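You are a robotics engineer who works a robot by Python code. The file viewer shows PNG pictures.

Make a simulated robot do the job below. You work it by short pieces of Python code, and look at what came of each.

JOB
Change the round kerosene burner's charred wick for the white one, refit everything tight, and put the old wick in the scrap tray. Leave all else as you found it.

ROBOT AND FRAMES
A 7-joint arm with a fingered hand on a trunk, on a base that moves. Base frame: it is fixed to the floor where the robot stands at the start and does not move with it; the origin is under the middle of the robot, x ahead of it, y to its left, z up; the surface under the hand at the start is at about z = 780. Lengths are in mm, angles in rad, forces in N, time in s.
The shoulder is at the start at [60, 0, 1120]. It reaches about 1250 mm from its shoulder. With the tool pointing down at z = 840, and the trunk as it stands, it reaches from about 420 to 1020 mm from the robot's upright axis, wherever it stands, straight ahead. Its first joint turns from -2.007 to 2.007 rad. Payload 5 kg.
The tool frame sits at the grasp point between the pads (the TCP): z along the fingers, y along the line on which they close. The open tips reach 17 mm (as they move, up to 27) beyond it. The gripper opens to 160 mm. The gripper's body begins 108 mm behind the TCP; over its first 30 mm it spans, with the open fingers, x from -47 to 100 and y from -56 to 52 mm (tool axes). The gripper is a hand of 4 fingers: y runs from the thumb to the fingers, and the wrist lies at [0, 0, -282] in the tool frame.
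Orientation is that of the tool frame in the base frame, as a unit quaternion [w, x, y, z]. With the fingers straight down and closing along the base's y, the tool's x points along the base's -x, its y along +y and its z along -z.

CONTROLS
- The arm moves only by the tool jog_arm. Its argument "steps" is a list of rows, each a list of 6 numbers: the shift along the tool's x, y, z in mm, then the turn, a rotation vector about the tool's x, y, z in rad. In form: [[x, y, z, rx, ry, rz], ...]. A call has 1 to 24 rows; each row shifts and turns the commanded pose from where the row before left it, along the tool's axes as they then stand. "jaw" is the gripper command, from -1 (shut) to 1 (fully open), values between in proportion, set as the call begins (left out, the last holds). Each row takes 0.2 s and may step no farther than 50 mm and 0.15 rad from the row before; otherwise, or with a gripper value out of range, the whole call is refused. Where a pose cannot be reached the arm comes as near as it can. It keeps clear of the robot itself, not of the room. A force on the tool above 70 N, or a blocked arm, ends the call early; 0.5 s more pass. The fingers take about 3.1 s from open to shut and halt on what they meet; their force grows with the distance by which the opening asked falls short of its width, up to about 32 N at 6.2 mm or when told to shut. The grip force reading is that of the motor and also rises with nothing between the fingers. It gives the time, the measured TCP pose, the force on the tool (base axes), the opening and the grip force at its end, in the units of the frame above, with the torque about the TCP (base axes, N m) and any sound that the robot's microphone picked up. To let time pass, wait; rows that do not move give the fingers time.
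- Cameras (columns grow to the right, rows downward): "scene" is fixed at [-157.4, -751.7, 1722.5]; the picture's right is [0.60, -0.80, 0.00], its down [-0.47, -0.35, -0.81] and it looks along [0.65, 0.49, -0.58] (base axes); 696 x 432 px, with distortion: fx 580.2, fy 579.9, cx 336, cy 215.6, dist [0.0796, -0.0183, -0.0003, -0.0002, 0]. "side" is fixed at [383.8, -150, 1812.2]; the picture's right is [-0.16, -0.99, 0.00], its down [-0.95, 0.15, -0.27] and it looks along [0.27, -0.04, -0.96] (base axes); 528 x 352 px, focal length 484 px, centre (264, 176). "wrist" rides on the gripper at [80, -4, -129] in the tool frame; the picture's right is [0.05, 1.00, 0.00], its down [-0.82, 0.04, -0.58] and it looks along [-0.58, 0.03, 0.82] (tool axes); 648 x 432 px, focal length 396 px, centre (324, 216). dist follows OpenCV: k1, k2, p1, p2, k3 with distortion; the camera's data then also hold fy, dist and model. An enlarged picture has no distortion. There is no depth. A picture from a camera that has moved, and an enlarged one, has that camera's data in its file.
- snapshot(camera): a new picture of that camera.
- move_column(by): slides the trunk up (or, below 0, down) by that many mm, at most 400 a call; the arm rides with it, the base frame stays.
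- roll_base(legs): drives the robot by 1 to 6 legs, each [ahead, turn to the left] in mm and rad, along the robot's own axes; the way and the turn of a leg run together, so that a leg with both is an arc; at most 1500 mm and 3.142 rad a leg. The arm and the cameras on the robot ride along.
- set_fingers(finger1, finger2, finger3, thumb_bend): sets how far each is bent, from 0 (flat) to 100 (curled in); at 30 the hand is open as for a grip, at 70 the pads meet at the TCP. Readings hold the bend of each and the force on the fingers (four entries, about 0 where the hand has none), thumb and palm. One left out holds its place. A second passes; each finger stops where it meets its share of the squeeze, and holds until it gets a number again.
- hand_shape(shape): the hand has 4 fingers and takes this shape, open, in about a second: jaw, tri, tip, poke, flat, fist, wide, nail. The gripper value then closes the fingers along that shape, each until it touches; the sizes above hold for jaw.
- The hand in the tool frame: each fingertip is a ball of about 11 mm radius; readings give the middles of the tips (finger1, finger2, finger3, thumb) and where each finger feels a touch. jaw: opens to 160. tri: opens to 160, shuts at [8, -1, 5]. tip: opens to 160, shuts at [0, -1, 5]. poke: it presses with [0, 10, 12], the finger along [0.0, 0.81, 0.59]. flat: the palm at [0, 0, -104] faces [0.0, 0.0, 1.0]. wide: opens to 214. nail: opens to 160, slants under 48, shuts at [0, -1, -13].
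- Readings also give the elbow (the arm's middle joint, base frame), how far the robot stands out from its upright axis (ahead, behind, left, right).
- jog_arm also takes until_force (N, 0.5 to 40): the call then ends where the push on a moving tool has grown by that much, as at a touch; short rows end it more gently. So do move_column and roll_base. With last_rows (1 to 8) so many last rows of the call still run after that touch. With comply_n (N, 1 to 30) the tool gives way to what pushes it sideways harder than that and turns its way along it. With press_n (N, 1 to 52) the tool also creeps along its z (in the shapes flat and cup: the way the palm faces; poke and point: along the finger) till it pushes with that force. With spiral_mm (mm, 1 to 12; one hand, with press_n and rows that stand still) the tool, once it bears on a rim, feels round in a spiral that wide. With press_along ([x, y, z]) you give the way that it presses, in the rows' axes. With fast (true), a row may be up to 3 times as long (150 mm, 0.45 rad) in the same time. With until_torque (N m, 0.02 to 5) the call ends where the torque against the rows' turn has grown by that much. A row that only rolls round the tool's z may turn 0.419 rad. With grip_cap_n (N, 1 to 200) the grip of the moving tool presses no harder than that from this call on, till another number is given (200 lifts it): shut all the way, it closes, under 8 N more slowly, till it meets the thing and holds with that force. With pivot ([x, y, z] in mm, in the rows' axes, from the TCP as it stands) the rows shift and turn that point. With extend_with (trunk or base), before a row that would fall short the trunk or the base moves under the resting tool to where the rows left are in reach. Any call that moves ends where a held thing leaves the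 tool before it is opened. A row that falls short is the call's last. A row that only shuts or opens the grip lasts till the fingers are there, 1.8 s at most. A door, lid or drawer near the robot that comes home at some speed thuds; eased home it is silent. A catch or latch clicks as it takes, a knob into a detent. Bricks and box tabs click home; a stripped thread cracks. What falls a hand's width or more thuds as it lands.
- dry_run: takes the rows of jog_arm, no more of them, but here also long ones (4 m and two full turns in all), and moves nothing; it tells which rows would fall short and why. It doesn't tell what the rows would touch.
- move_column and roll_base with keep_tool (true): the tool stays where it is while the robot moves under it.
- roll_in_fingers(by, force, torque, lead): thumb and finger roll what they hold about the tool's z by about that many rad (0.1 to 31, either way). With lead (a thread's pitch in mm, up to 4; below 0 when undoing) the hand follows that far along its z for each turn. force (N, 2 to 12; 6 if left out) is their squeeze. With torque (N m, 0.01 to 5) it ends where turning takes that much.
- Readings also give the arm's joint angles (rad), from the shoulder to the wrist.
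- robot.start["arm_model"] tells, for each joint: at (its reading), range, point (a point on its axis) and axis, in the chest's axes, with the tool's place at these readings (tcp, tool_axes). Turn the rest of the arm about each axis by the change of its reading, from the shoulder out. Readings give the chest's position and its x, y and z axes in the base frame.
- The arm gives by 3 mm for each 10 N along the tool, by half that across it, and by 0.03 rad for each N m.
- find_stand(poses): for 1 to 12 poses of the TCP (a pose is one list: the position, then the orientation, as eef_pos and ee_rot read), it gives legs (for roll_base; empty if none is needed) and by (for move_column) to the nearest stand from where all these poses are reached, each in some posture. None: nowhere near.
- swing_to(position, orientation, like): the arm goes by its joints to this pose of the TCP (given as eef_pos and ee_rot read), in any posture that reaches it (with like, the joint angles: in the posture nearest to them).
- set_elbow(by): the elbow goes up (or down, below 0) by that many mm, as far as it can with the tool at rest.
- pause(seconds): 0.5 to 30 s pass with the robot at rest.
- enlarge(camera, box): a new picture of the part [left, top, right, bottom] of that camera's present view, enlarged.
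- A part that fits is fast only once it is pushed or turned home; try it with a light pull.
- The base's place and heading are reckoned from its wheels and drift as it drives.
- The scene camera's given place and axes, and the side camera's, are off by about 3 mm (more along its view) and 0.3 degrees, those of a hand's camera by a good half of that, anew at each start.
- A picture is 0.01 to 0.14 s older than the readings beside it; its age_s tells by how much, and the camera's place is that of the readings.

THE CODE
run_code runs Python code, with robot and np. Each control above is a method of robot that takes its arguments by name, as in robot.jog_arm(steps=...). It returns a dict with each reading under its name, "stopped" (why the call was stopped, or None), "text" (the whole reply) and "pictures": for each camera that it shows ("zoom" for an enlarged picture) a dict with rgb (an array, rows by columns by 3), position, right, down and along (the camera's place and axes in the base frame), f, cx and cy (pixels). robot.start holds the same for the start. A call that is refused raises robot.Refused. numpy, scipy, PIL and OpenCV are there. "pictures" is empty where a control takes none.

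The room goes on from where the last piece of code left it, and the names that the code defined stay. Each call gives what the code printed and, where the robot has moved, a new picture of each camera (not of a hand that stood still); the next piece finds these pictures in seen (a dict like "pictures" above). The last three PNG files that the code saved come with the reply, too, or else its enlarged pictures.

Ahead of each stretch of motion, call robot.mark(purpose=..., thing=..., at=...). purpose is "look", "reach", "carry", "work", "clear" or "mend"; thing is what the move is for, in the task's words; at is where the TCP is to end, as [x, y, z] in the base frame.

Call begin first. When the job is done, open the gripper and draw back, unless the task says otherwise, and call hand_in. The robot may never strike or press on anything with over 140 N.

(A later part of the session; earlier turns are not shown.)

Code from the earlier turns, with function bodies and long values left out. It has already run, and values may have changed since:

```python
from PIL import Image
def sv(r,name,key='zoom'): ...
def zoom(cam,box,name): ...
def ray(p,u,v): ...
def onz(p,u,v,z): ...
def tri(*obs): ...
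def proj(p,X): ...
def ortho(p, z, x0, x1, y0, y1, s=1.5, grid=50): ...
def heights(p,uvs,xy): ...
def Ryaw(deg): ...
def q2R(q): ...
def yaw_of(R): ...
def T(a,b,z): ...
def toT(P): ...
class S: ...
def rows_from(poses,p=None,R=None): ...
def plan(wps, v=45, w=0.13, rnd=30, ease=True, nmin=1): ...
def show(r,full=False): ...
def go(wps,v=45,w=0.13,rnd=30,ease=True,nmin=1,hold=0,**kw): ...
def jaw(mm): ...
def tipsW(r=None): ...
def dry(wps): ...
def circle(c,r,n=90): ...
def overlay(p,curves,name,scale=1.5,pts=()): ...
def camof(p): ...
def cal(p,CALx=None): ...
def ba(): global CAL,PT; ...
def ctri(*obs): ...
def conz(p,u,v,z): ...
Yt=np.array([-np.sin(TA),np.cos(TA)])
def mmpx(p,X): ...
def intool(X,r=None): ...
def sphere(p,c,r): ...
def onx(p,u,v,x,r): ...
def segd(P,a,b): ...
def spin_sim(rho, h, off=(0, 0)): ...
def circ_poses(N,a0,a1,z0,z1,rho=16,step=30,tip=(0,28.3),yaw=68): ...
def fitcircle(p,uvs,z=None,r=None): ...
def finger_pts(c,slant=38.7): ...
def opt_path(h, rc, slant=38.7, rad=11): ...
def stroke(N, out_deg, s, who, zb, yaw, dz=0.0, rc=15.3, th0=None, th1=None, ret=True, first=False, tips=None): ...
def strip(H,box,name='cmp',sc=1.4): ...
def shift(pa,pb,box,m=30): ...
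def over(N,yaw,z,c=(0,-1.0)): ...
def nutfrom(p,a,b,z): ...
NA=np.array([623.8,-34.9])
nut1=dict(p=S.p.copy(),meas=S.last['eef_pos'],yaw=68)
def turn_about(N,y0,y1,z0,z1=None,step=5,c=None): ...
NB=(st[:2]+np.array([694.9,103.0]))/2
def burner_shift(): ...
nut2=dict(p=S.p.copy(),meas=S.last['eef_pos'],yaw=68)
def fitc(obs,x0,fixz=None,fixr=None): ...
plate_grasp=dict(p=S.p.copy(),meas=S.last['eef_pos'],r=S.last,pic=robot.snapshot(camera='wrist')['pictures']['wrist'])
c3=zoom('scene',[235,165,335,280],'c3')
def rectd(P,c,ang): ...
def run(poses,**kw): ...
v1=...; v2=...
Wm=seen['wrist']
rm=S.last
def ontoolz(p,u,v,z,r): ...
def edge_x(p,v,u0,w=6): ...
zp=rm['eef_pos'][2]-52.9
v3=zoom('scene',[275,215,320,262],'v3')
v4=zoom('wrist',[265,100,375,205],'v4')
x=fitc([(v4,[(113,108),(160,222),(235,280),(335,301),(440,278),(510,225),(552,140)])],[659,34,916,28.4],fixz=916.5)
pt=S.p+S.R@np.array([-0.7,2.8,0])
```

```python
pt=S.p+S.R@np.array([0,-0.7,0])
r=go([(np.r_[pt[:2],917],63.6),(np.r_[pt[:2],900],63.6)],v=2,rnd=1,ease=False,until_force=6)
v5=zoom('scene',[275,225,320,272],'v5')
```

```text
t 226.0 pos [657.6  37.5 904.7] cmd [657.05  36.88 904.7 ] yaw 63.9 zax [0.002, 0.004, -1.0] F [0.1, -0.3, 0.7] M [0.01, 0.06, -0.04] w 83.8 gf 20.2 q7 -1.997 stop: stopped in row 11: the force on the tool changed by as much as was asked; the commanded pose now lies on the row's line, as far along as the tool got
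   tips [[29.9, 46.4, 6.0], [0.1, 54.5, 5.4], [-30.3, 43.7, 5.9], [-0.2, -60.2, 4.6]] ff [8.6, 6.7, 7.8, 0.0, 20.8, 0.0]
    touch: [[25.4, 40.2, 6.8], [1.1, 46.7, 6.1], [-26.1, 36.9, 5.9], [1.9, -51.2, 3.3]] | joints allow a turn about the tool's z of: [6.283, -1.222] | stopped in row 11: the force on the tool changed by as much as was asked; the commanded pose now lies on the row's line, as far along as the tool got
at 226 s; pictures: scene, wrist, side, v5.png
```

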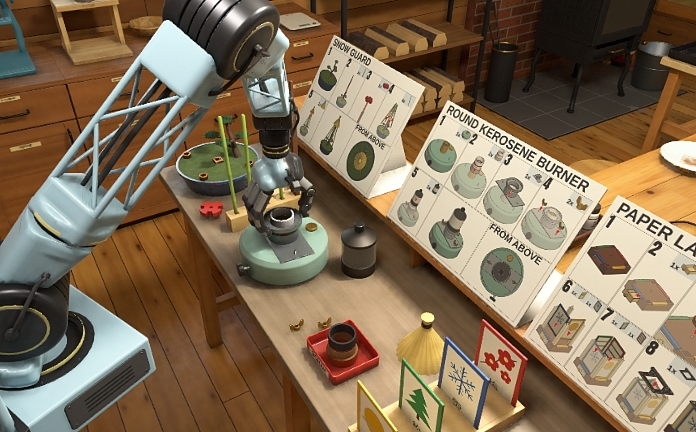

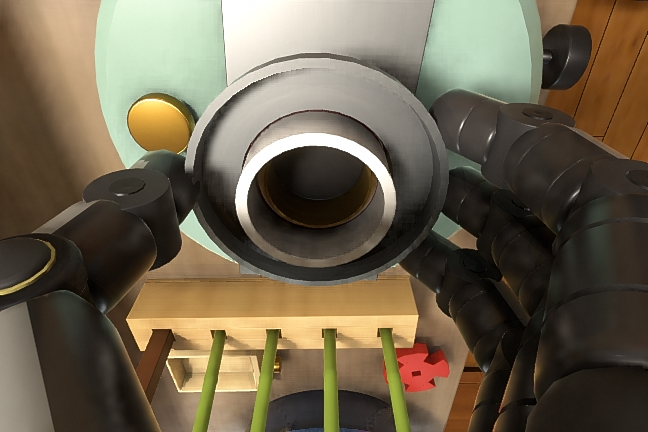

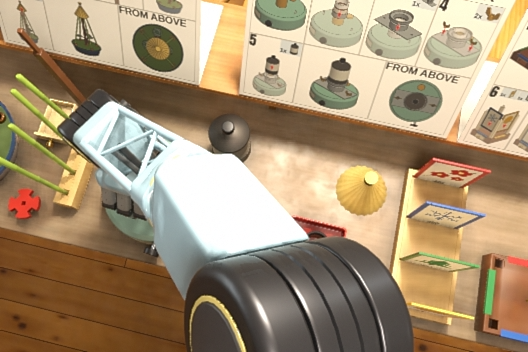

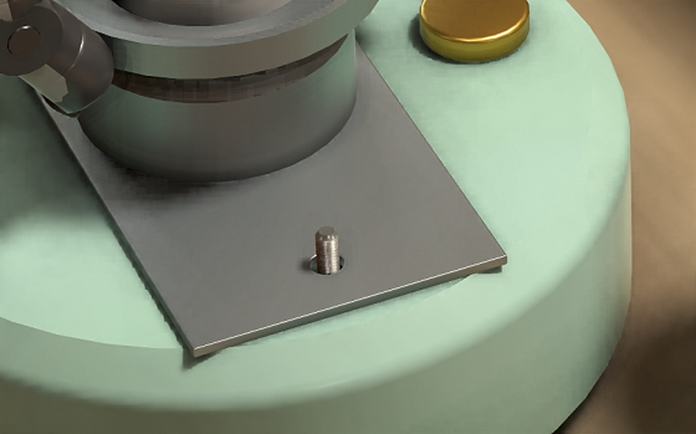

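```python
robot.mark(purpose='clear',thing='wick cover plate',at=[657,37,960])
r=show(robot.hand_shape(shape='tip'))
p2=nut2['p']
robot.mark(purpose='reach',thing='far wing nut',at=p2.tolist())
r=go([(np.r_[S.p[:2],965],63.6)],v=25)
r=go([(T(-50,-100,960),66),(np.r_[p2[:2],905],68),(np.r_[p2[:2],816],68)],v=36,rnd=30,jaw=jaw(46))
n5=zoom('wrist',[240,100,400,210],'n5'); t6=zoom('side',[95,135,215,225],'t6')
```

```text
t 226.9 pos [657.5  37.6 904.6] cmd [657.05  36.88 904.7 ] yaw 63.9 zax [0.003, 0.002, -1.0] F [0.1, -0.1, 0.0] M [0.05, -0.02, 0.0] w 160.0 gf 0.1 q7 -1.995 stop: None
   tips [[30.4, 115.1, -6.6], [0.3, 89.7, 6.3], [-30.3, 119.3, -9.6], [0.5, -89.4, 4.6]] ff [0.1, 0.0, 0.0, 0.0, 0.1, 0.0]
t 228.3 pos [657.7  37.3 965.7] cmd [657.05  36.88 965.  ] yaw 63.9 zax [0.004, 0.0, -1.0] F [-0.1, -0.3, 0.6] M [-0.01, 0.04, 0.04] w 160.0 gf 0.0 q7 -2.063 stop: None
   tips [[30.2, 124.9, -15.1], [0.2, 90.1, 6.2], [-29.4, 123.1, -12.9], [-0.4, -93.3, 2.9]] ff [0.1, 0.0, 0.1, 0.0, 0.2, 0.0]
    joints allow a turn about the tool's z of: [6.283, -1.222]
t 231.1 pos [ 495.2 -146.   816.1] cmd [ 494.57 -144.47  816.  ] yaw 68.4 zax [-0.002, 0.003, -1.0] F [0.2, -0.5, -0.6] M [0.01, -0.01, 0.01] w 46.8 gf 0.0 q7 -2.171 stop: None
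   tips [[30.3, 121.0, -11.3], [0.3, 31.8, 6.5], [-29.2, 119.4, -10.3], [0.2, -36.8, 4.0]] ff [0.0, 0.1, 0.1, 0.0, 0.0, 0.0]
    joints allow a turn about the tool's z of: [6.283, -1.047]
at 231 s; pictures: scene, wrist, side, n5.png, t6.png
```

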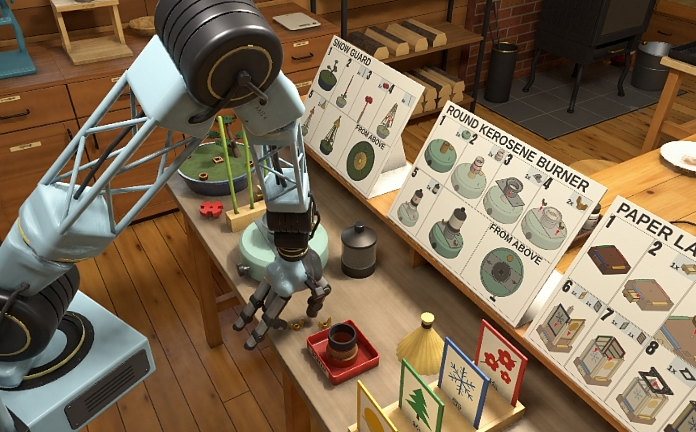

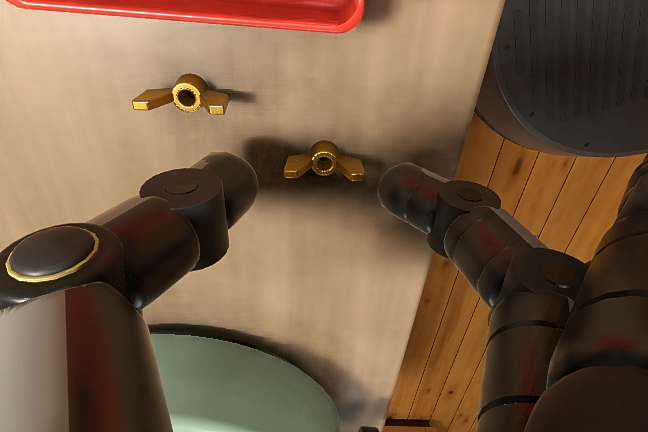

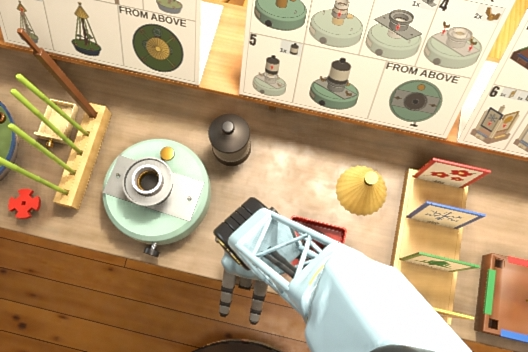

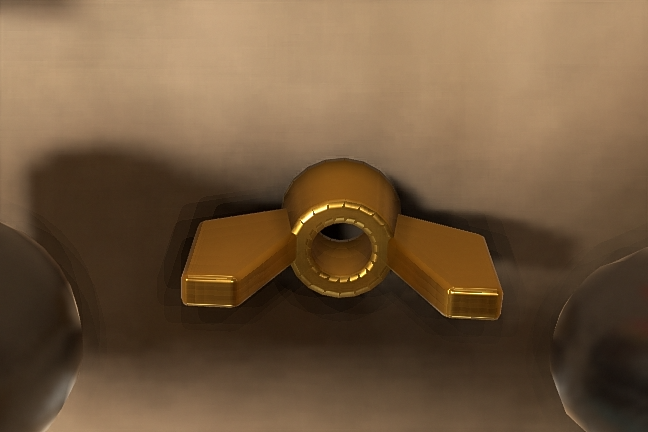

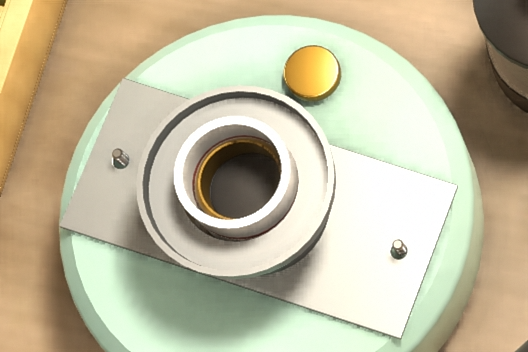

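```python
m0=(ontoolz(nut2['pic'],186,261,-1.1,nut2['r'])+ontoolz(nut2['pic'],472,271,-1.1,nut2['r']))/2; print('as released',m0)
m,ang=nutfrom(n5,(209,292),(474,304),800.3)
d=S.R@(intool(m)-[m0[0],-0.9,0]); pg=np.r_[S.p[:2]+d[:2],799.8]; print(pg)
r=go([(pg+[0,0,8],68),(pg,68)],v=6,rnd=3)
r=go([(pg,68)],hold=6,jaw=-1,grip_cap_n=9)
n5=zoom('wrist',[240,125,400,235],'n5')
```

```text
as released [ 2.25 -0.67 -1.1 ]
mid [ 494.81 -145.07  800.3 ] tool [-0.68  0.65 15.8 ] span 27.99 angle 158.1
[ 494.23 -141.17  799.8 ]
t 232.5 pos [ 495.5 -140.9  798.2] cmd [ 494.23 -141.17  799.8 ] yaw 68.4 zax [-0.001, 0.002, -1.0] F [0.3, 0.1, -0.6] M [0.01, -0.01, -0.03] w 46.2 gf 0.0 q7 -2.121 stop: None
   tips [[29.6, 124.7, -14.7], [-0.2, 33.6, 6.3], [-30.4, 124.2, -14.7], [0.3, -35.7, 4.0]] ff [0.0, 0.1, 0.0, 0.1, 0.0, 0.1]
    joints allow a turn about the tool's z of: [6.283, -1.047]
t 235.1 pos [ 495.8 -140.8  798.3] cmd [ 494.23 -141.17  799.8 ] yaw 68.4 zax [-0.001, 0.002, -1.0] F [-0.1, -0.5, 0.9] M [0.02, -0.01, -0.02] w 19.8 gf 4.0 q7 -2.119 stop: None
   tips [[30.2, 104.6, 0.3], [0.3, 15.4, 3.3], [-30.3, 104.9, -0.2], [-0.1, -20.7, 2.9]] ff [0.0, 0.7, 0.0, 0.0, 1.0, 0.0]
    mean force: [-0.01, 0.03, 0.31] | touch: [-, [3.9, 4.7, 4.9], -, [5.7, -12.7, 9.3]] | joints allow a turn about the tool's z of: [6.283, -1.047]
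at 235 s; pictures: scene, wrist, side, n5.png
```

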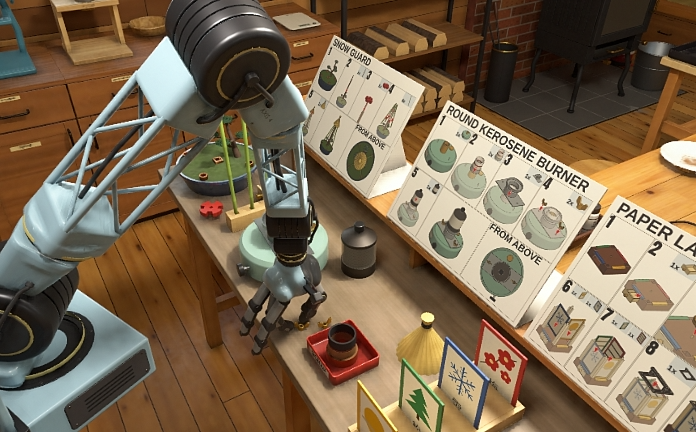

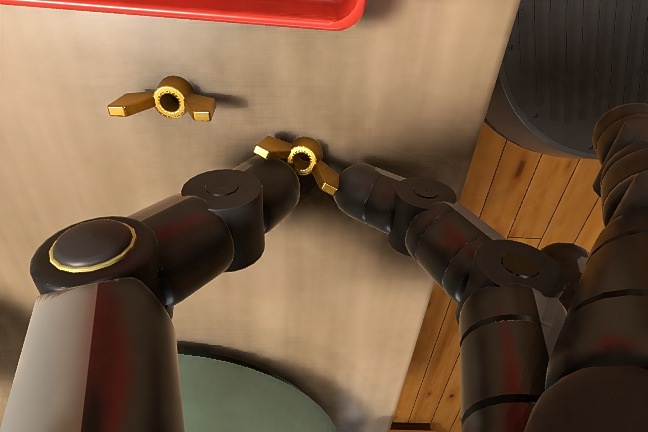

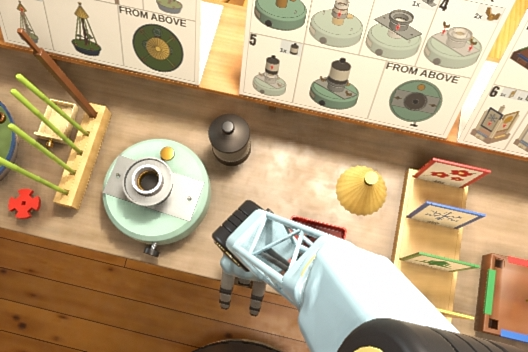

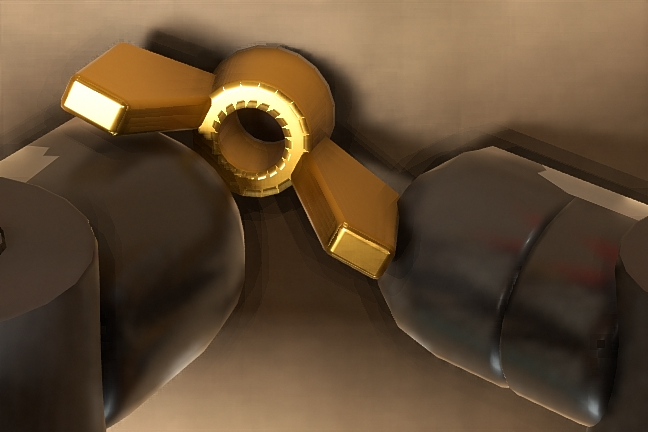

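```python
robot.mark(purpose='mend',thing='far wing nut',at=[490,-150,815])
r=go([(S.p,68)],jaw=jaw(48))
r=go([(S.p+[0,0,18],68)],v=8)
n5=zoom('wrist',[200,70,400,210],'n5'); n9=zoom('scene',[275,305,335,345],'n9')
```

```text
t 236.8 pos [ 495.7 -140.9  798.1] cmd [ 494.23 -141.17  799.8 ] yaw 68.4 zax [-0.001, 0.002, -1.0] F [0.2, -0.3, -0.6] M [0.04, 0.0, 0.0] w 48.4 gf 0.0 q7 -2.119 stop: None
   tips [[30.6, 125.4, -14.9], [0.2, 34.5, 6.0], [-30.5, 125.1, -15.2], [0.6, -36.6, 4.0]] ff [0.0, 0.0, 0.1, 0.1, 0.0, 0.1]
    mean force: [0.05, 0.07, 0.2] | joints allow a turn about the tool's z of: [6.283, -1.047]
t 238.1 pos [ 494.7 -141.4  815.6] cmd [ 494.23 -141.17  817.8 ] yaw 68.4 zax [-0.001, 0.002, -1.0] F [0.1, 0.6, 0.1] M [0.03, -0.01, -0.02] w 48.4 gf 0.1 q7 -2.166 stop: None
   tips [[30.2, 123.7, -14.7], [0.2, 34.5, 6.0], [-30.2, 123.8, -14.5], [0.6, -36.6, 4.0]] ff [0.0, 0.0, 0.1, 0.0, 0.1, 0.0]
    joints allow a turn about the tool's z of: [6.283, -1.047]
at 238 s; pictures: scene, wrist, side, n5.png, n9.png
```

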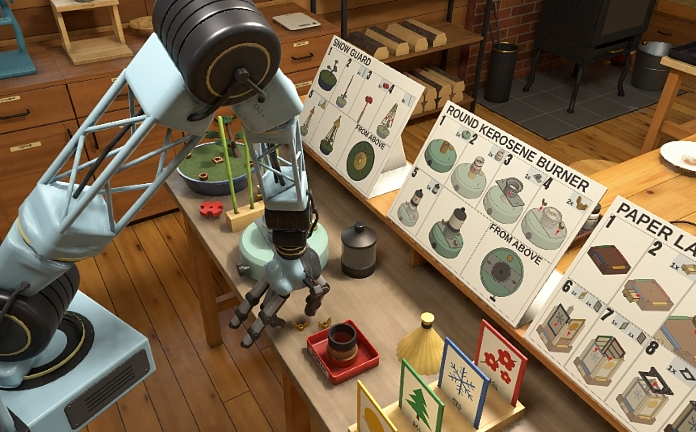

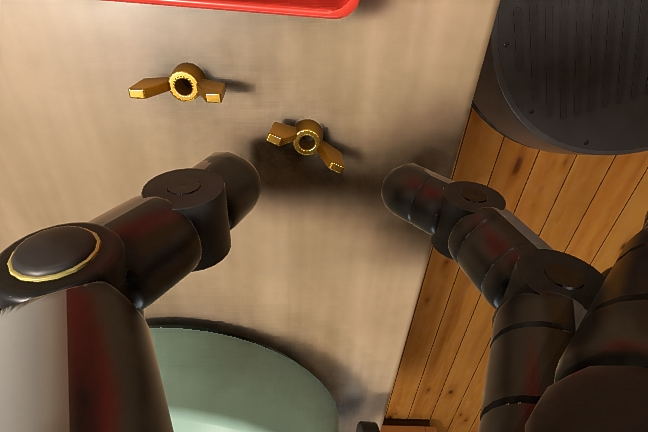

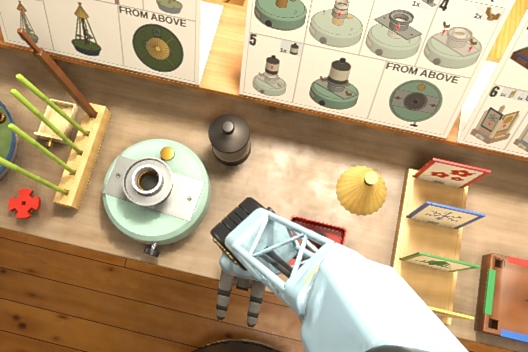

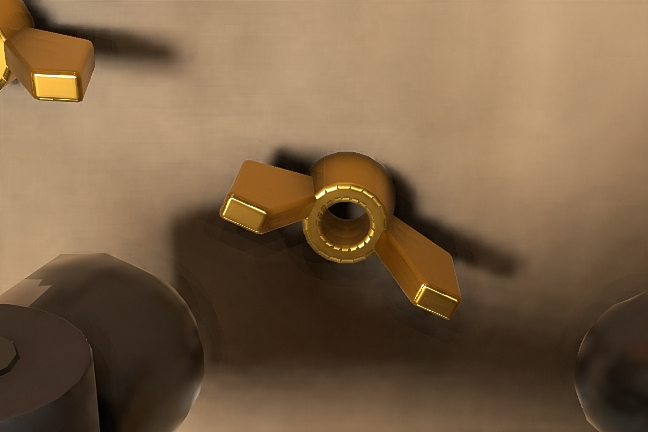

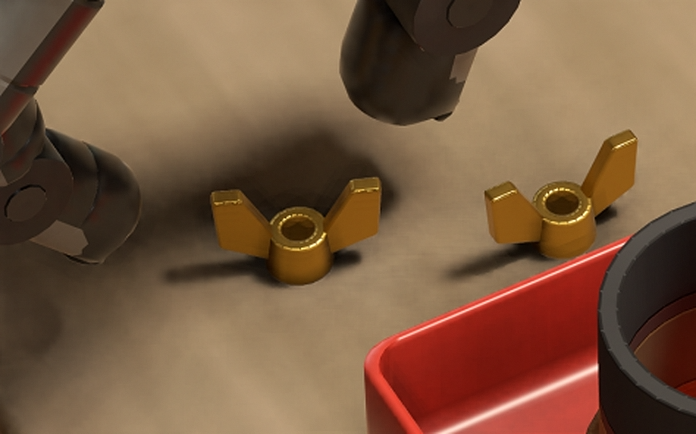

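```python
n6=zoom('wrist',[100,40,380,200],'n6'); rr=S.last
def nut3d(p,a,b,span=27.75):
    o,d1=ray(cal(p),*a); _,d2=ray(cal(p),*b)
    A=d1/-d1[2]; B=d2/-d2[2]; h=span/np.linalg.norm(A-B); m=o+h*(A+B)/2; return m,np.degrees(np.arctan2(*(B-A)[1::-1]))%360
for nm,p,r_,a,b in (('n1 released',nut1['pic'],nut1['r'],(180,267),(469,280)),('n2 released',nut2['pic'],nut2['r'],(186,261),(472,271)),('n2 now',n5,rr,(244,214),(437,301))):
    m,ang=nut3d(p,a,b); print(nm,m,intool(m,r_),toT(m),ang)
m2,a2=nutfrom(n5,(244,214),(437,301),798.8); print(toT(m2))
m1,a1=nutfrom(seen['wrist'],(136.5,93.5),(213.5,98),799.3); print(toT(m1))
```

```text
n1 released [ 535.96 -190.86  801.39] [ 1.73 -1.5  -2.09] [ -39.29 -257.61] 157.69135607640118
n2 released [ 493.94 -146.    799.57] [ 1.79 -0.65 -0.36] [ -95.01 -231.66] 158.1701590503199
n2 now [ 499.33 -153.77  800.8 ] [ 9.82 -8.88 14.78] [ -87.11 -236.86] 134.18926481283438
mid [ 499.73 -152.87  798.8 ] tool [ 8.83 -8.93 16.78] span 28.13 angle 134.2
[ -87.07 -235.87]
mid [ 537.14 -191.16  799.3 ] tool [ 30.65 -57.81  16.17] span 28.14 angle 157.5
[ -38.09 -257.44]
at 238 s; pictures: n6.png
```

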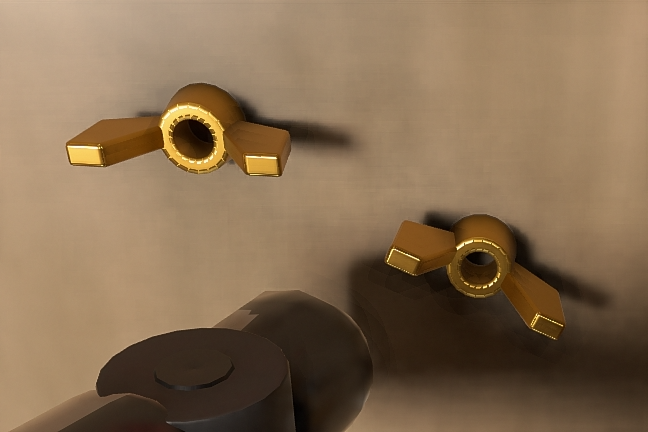

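```python
robot.mark(purpose='reach',thing='near wing nut',at=[536,-189.5,800])
d=q2R(rr['ee_rot'])@(intool(m1,rr)-[1.0,-1.2,0]); pg=np.r_[S.p[:2]+d[:2],800.5]; print(pg)
r=go([(np.r_[S.p[:2]+0.3*d[:2],824],67.6),(np.r_[pg[:2],824],67.6),(np.r_[pg[:2],810],67.6)],v=12,rnd=6,jaw=jaw(42))
n5=zoom('wrist',[240,110,400,220],'n5')
```

```text
[ 535.92 -189.55  800.5 ]
t 240.3 pos [ 537.4 -190.7  809. ] cmd [ 535.92 -189.55  810.  ] yaw 68.0 zax [-0.002, 0.003, -1.0] F [-0.9, 0.8, -0.1] M [-0.01, 0.02, 0.0] w 42.4 gf 0.0 q7 -2.292 stop: None
   tips [[29.6, 124.6, -15.4], [0.1, 32.7, 6.0], [-30.5, 122.5, -12.7], [-0.3, -32.9, 4.1]] ff [0.0, 0.0, 0.1, 0.1, 0.1, 0.0]
    joints allow a turn about the tool's z of: [6.283, -0.873]
at 240 s; pictures: scene, wrist, side, n5.png
```

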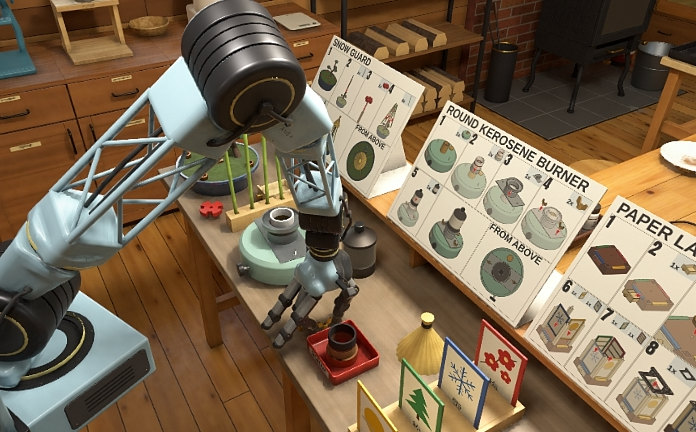

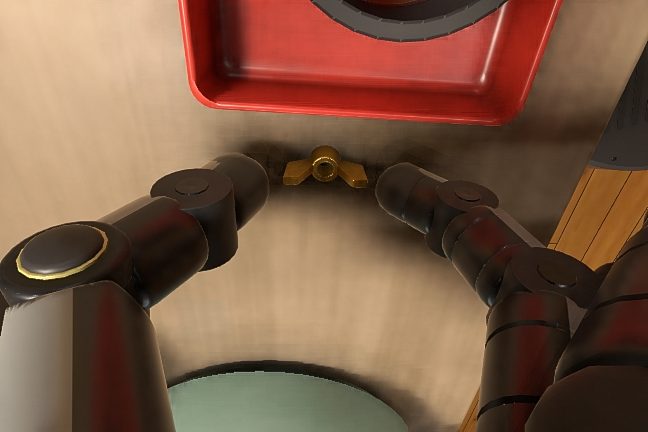

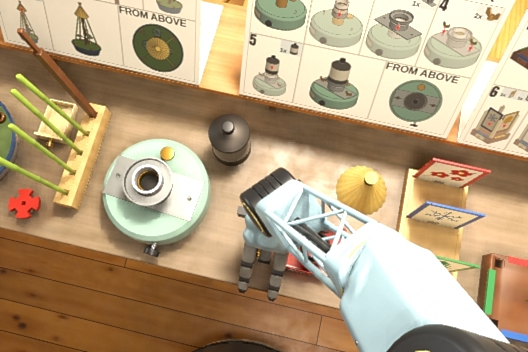

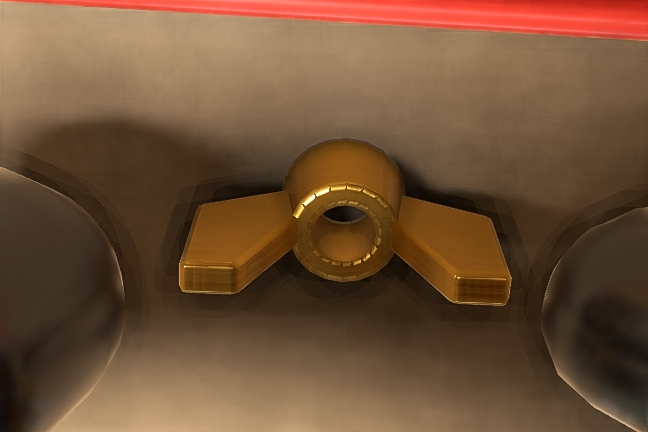

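```python
m,ang=nut3d(n5,(208,278),(483,291)); print(intool(m),ang)
d=S.R@(intool(m)-[1.5,-0.6,0]); pg=np.r_[S.p[:2]+d[:2],800.6]; print(pg)
r=go([(pg,67.6)],v=3,nmin=4,jaw=jaw(38))
n5=zoom('wrist',[240,125,400,235],'n5')
```

```text
[1.11 1.2  7.  ] 157.43860173732705
[ 534.4 -188.5  800.6]
t 242.0 pos [ 535.6 -188.7  800.6] cmd [ 534.4 -188.5  800.6] yaw 68.0 zax [-0.001, 0.002, -1.0] F [-0.1, 0.0, 0.2] M [-0.01, -0.03, 0.01] w 39.7 gf 0.1 q7 -2.272 stop: None
   tips [[29.6, 124.6, -15.4], [0.7, 28.2, 6.2], [-30.2, 125.6, -15.1], [0.3, -32.3, 3.9]] ff [0.0, 0.1, 0.0, 0.0, 0.1, 0.0]
    joints allow a turn about the tool's z of: [6.283, -0.873]
at 242 s; pictures: scene, wrist, side, n5.png
```

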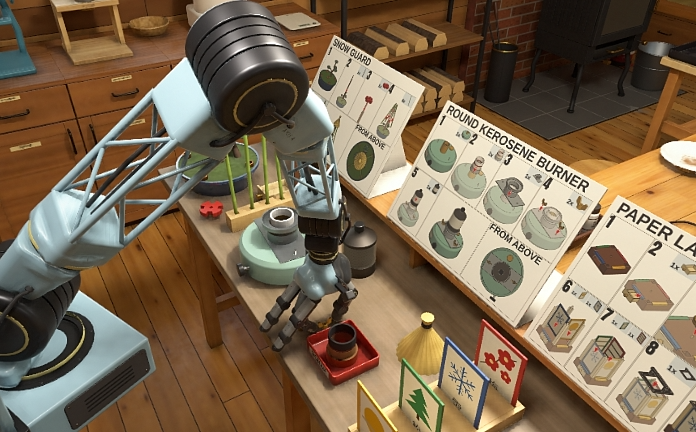

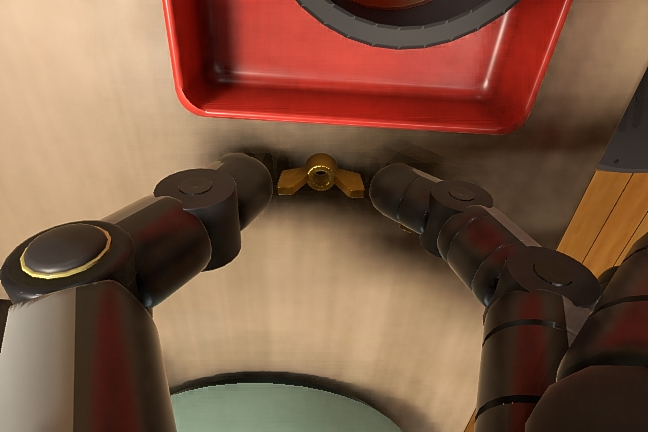

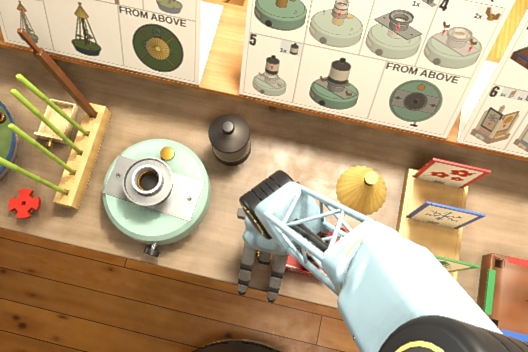

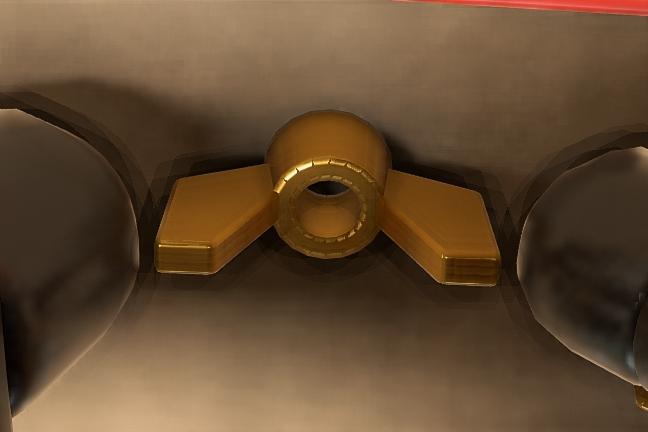

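```python
r=go([(pg,67.6)],hold=5,jaw=-1,grip_cap_n=9)
n5=zoom('wrist',[240,125,400,235],'n5')
```

```text
t 244.2 pos [ 535.7 -188.9  800.4] cmd [ 534.4 -188.5  800.6] yaw 68.0 zax [-0.001, 0.002, -1.0] F [-1.0, 0.0, -0.2] M [0.0, 0.0, 0.0] w 30.4 gf 9.1 q7 -2.272 stop: None
   tips [[30.2, 95.8, 3.9], [0.6, 24.1, 5.7], [-29.4, 96.8, 4.0], [-0.3, -26.7, 4.3]] ff [0.0, 7.5, 0.1, 0.0, 7.5, 0.0]
    mean force: [0.01, 0.05, -0.15] | touch: [-, [-0.2, 15.7, 4.8], -, [-0.2, -16.4, 2.4]] | joints allow a turn about the tool's z of: [6.283, -0.873]
at 244 s; pictures: scene, wrist, side, n5.png
```

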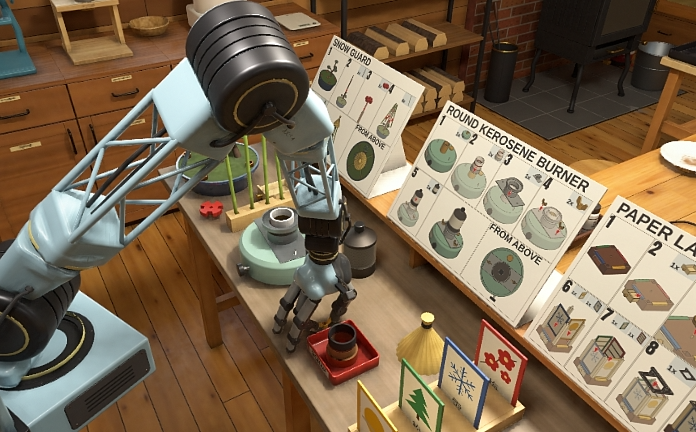

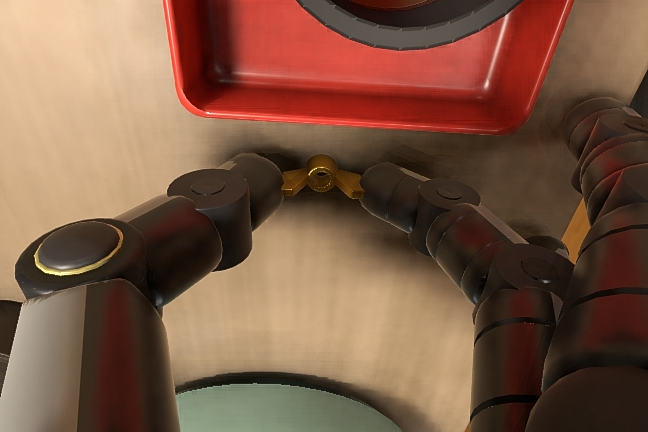

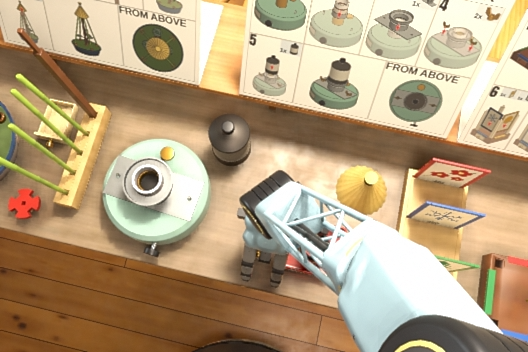

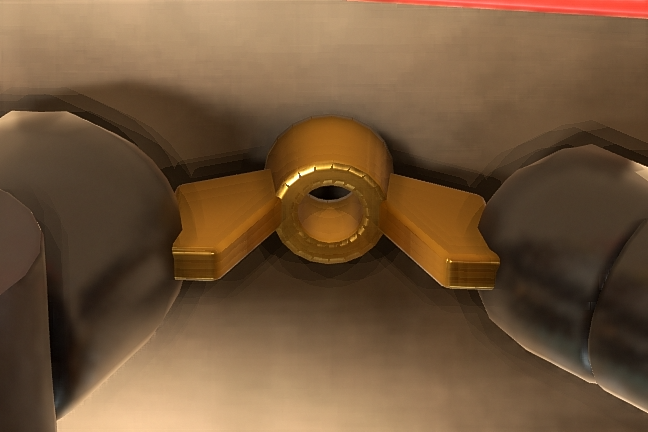

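```python
robot.mark(purpose='carry',thing='near wing nut',at=[NA[0],NA[1],878])
pa=over(NA,90,893,c=(0.3,-0.8))
r=go([(np.r_[S.p[:2],905],70),(np.r_[pa[:2]-15*Yt,908],90),(pa,90)],v=32,w=0.1,rnd=30,hold=2)
n5=zoom('wrist',[240,115,400,225],'n5'); n9=zoom('scene',[277,228,317,260],'n9')
```

```text
t 247.0 pos [624.8 -34.8 892.7] cmd [623.  -34.6 893. ] yaw 90.5 zax [0.001, 0.004, -1.0] F [0.9, -0.4, -0.8] M [-0.01, -0.01, -0.01] w 30.4 gf 9.0 q7 -2.484 stop: None
   tips [[29.4, 94.6, 4.3], [0.6, 24.1, 5.7], [-29.5, 95.4, 3.8], [-0.3, -26.7, 4.3]] ff [0.0, 7.4, 0.0, 0.1, 7.4, 0.0]
    mean force: [-0.13, -0.14, -0.58] | touch: [-, [0.2, 15.8, 5.2], -, [0.0, -17.1, 3.1]] | joints allow a turn about the tool's z of: [6.283, -0.698]
at 247 s; pictures: scene, wrist, side, n5.png, n9.png
```

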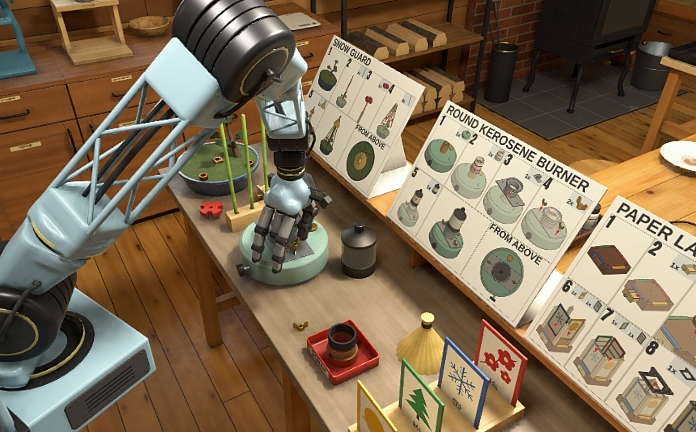

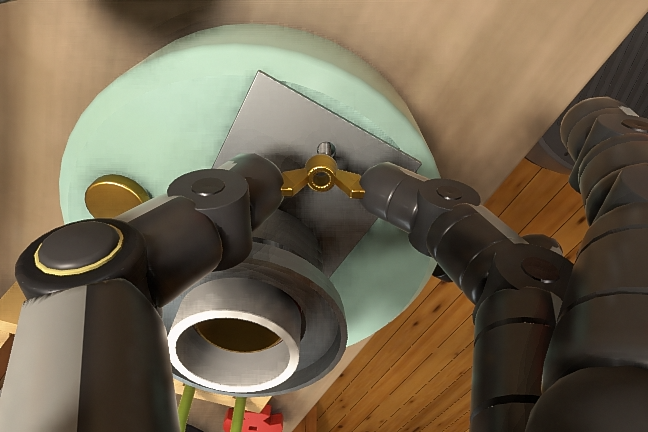

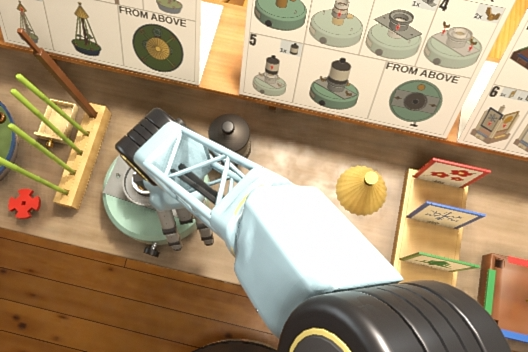

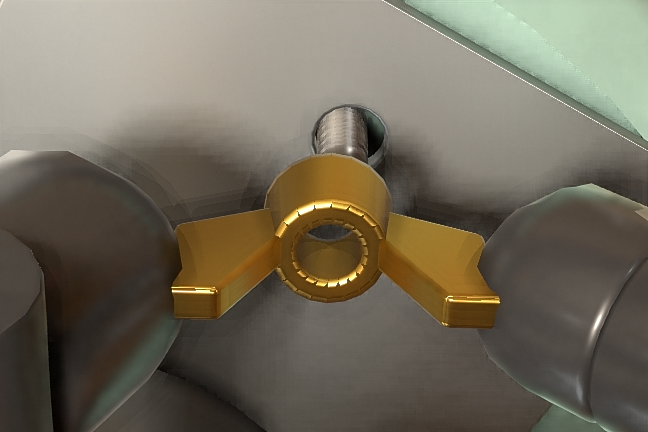

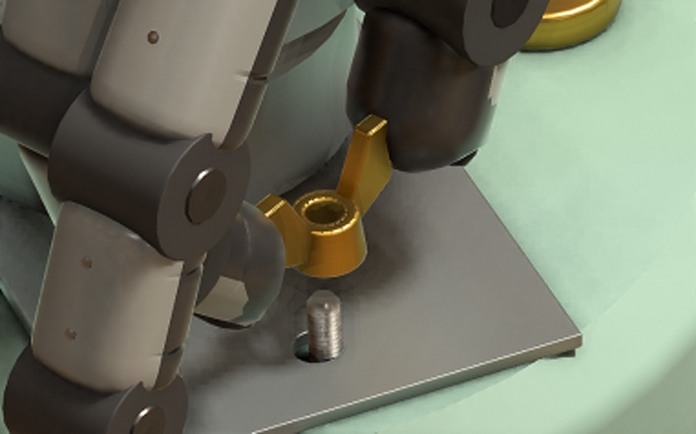

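```python
pa=S.p+S.R@np.array([-0.3,1.6,0]); pa[2]=887.3
r=go([(pa,90)],v=2.5,hold=1)
n5=zoom('wrist',[270,135,370,205],'n5'); n9=zoom('scene',[277,228,317,260],'n9')
```

```text
t 248.3 pos [622.3 -34.1 887.4] cmd [621.4 -34.3 887.3] yaw 90.5 zax [0.003, 0.006, -1.0] F [-0.4, -0.1, 0.7] M [-0.01, 0.02, 0.0] w 30.4 gf 8.9 q7 -2.466 stop: None
   tips [[29.4, 94.6, 4.3], [0.6, 24.1, 5.7], [-29.5, 95.4, 3.8], [-0.3, -26.7, 4.3]] ff [0.1, 7.4, 0.0, 0.0, 7.4, 0.0]
    touch: [-, [0.2, 15.7, 4.8], -, [-0.8, -17.3, 3.3]] | joints allow a turn about the tool's z of: [6.283, -0.698]
at 248 s; pictures: scene, wrist, side, n5.png, n9.png
```

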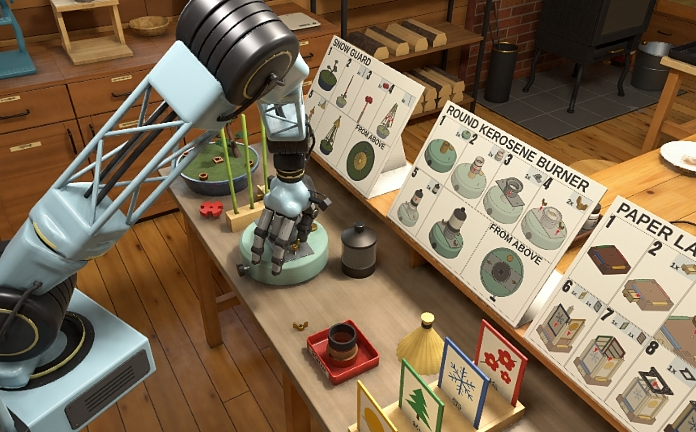

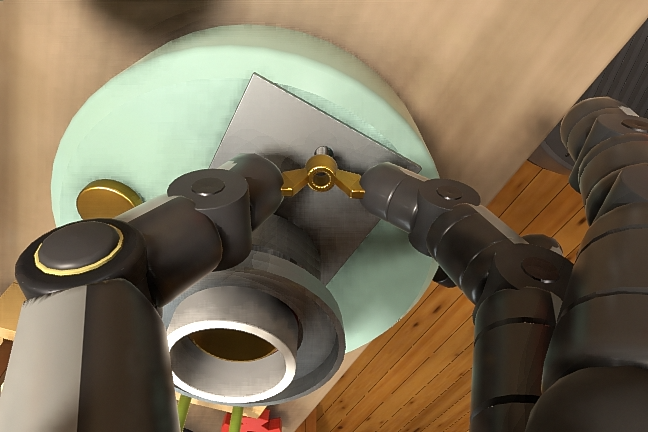

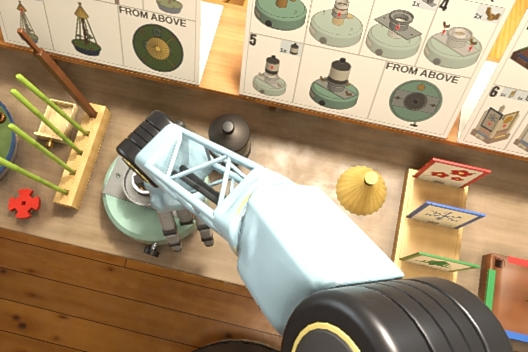

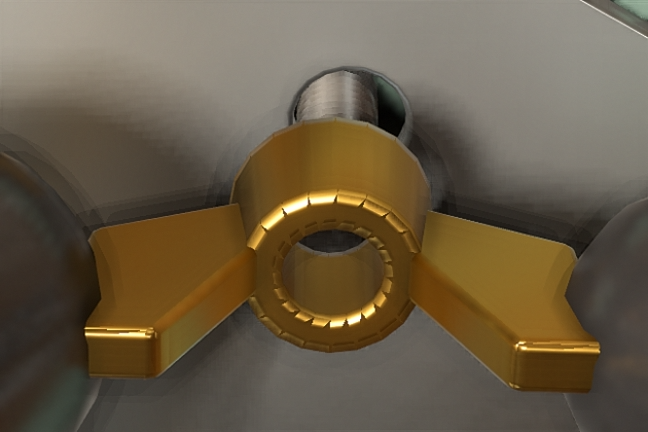

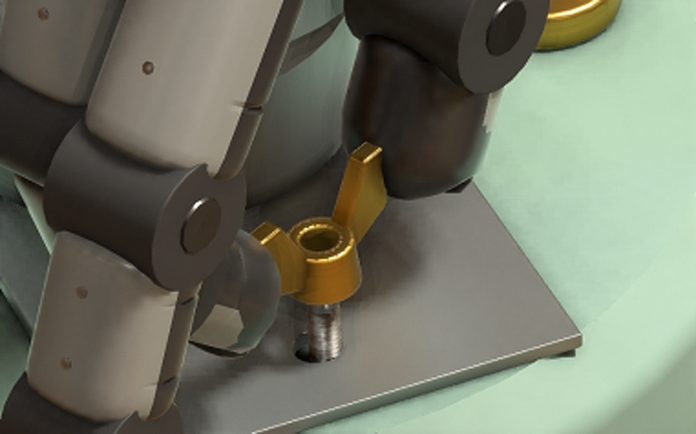

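```python
pa=S.p+S.R@np.array([0,0.35,0])
r=go([(np.r_[pa[:2],886.5],90),(np.r_[pa[:2],873],90)],v=1.5,rnd=0.3,ease=False,until_force=3)
n5=zoom('wrist',[270,135,370,205],'n5'); n9=zoom('scene',[277,228,317,260],'n9')
```

```text
t 250.7 pos [621.9 -34.1 876.9] cmd [621.05 -34.3  876.9 ] yaw 90.5 zax [0.001, 0.004, -1.0] F [-0.4, -0.9, -0.1] M [0.05, 0.02, 0.0] w 30.4 gf 8.8 q7 -2.454 stop: stopped in row 9: the force on the tool changed by as much as was asked; the commanded pose now lies on the row's line, as far along as the tool got
   tips [[29.4, 94.6, 4.3], [0.6, 24.1, 5.7], [-29.5, 95.4, 3.8], [-0.2, -27.6, 3.3]] ff [0.0, 7.4, 0.1, 0.0, 7.6, 0.1]
    touch: [-, [-0.3, 16.2, 5.5], -, [0.3, -17.3, 2.2]] | joints allow a turn about the tool's z of: [6.283, -0.698] | stopped in row 9: the force on the tool changed by as much as was asked; the commanded pose now lies on the row's line, as far along as the tool got
at 251 s; pictures: scene, wrist, side, n5.png, n9.png
```

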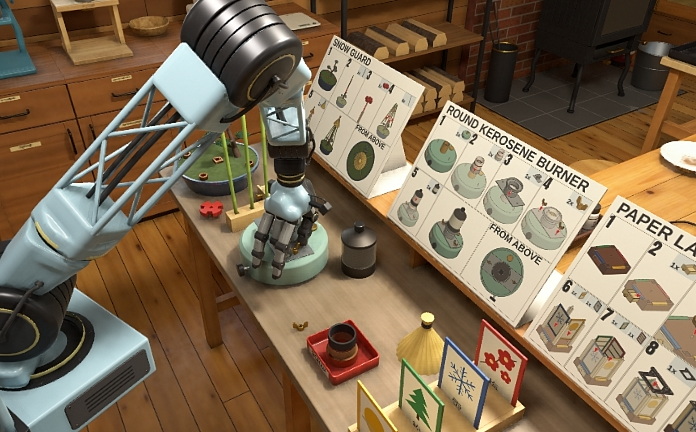

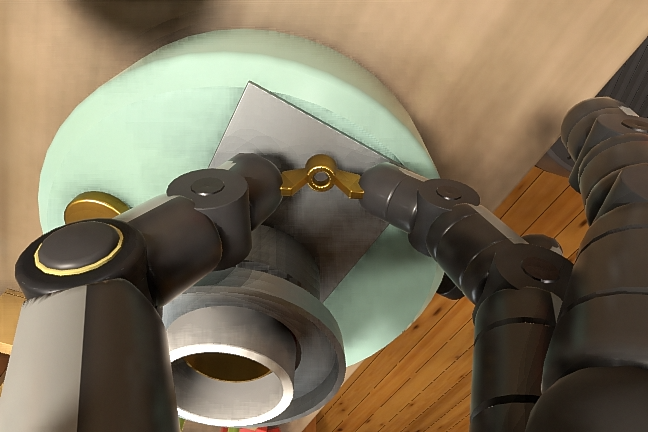

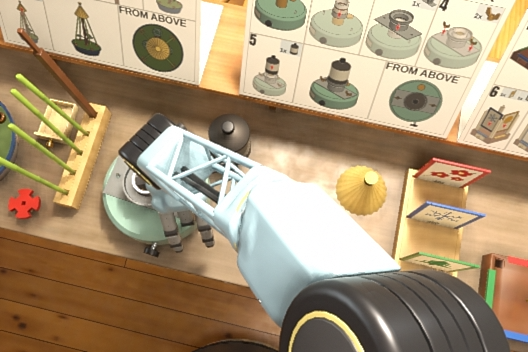

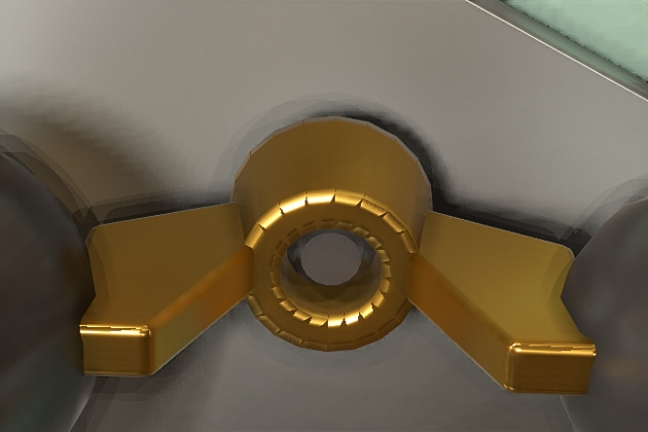

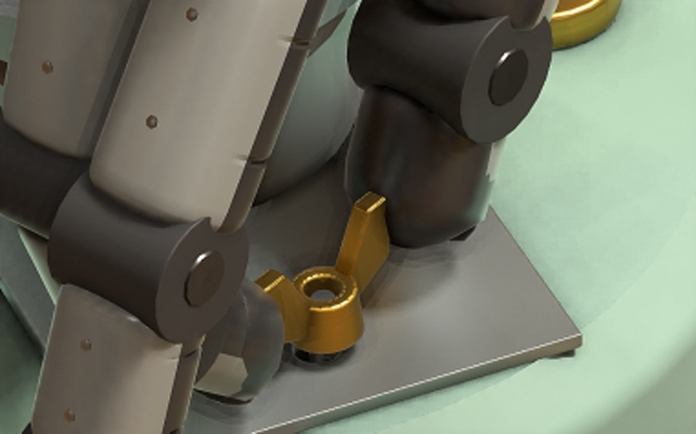

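```python
robot.mark(purpose='work',thing='near wing nut',at=[NA[0],NA[1],877])
Nc=(S.p+S.R@np.array([0.3,-0.9,0]))[:2]+[0.4,0]
poses=[(S.p+[0,0,-1.2],S.R)]+turn_about(Nc,90,40,S.p[2]-1.2,S.p[2]-1.4,step=6,c=(0.3,-0.9))
r=run(poses,until_force=7)
n5=zoom('wrist',[270,135,370,205],'n5'); n9=zoom('scene',[279,234,315,258],'n9')
```

```text
t 253.1 pos [622.5 -33.7 876.9] cmd [622.   -33.72 875.5 ] yaw 40.1 zax [0.006, 0.002, -1.0] F [1.5, -1.6, -0.4] M [0.0, -0.02, 0.02] w 30.5 gf 8.9 q7 -1.726 stop: None
   tips [[29.4, 94.6, 4.3], [-0.3, 24.3, 4.8], [-29.5, 95.4, 3.8], [-0.2, -27.6, 3.3]] ff [0.0, 6.8, 0.0, 0.0, 9.3, 0.0]
    touch: [-, [0.4, 16.1, 5.1], -, [0.2, -17.4, 2.9]] | joints allow a turn about the tool's z of: [6.283, -1.571]
at 253 s; pictures: scene, wrist, side, n5.png, n9.png
```

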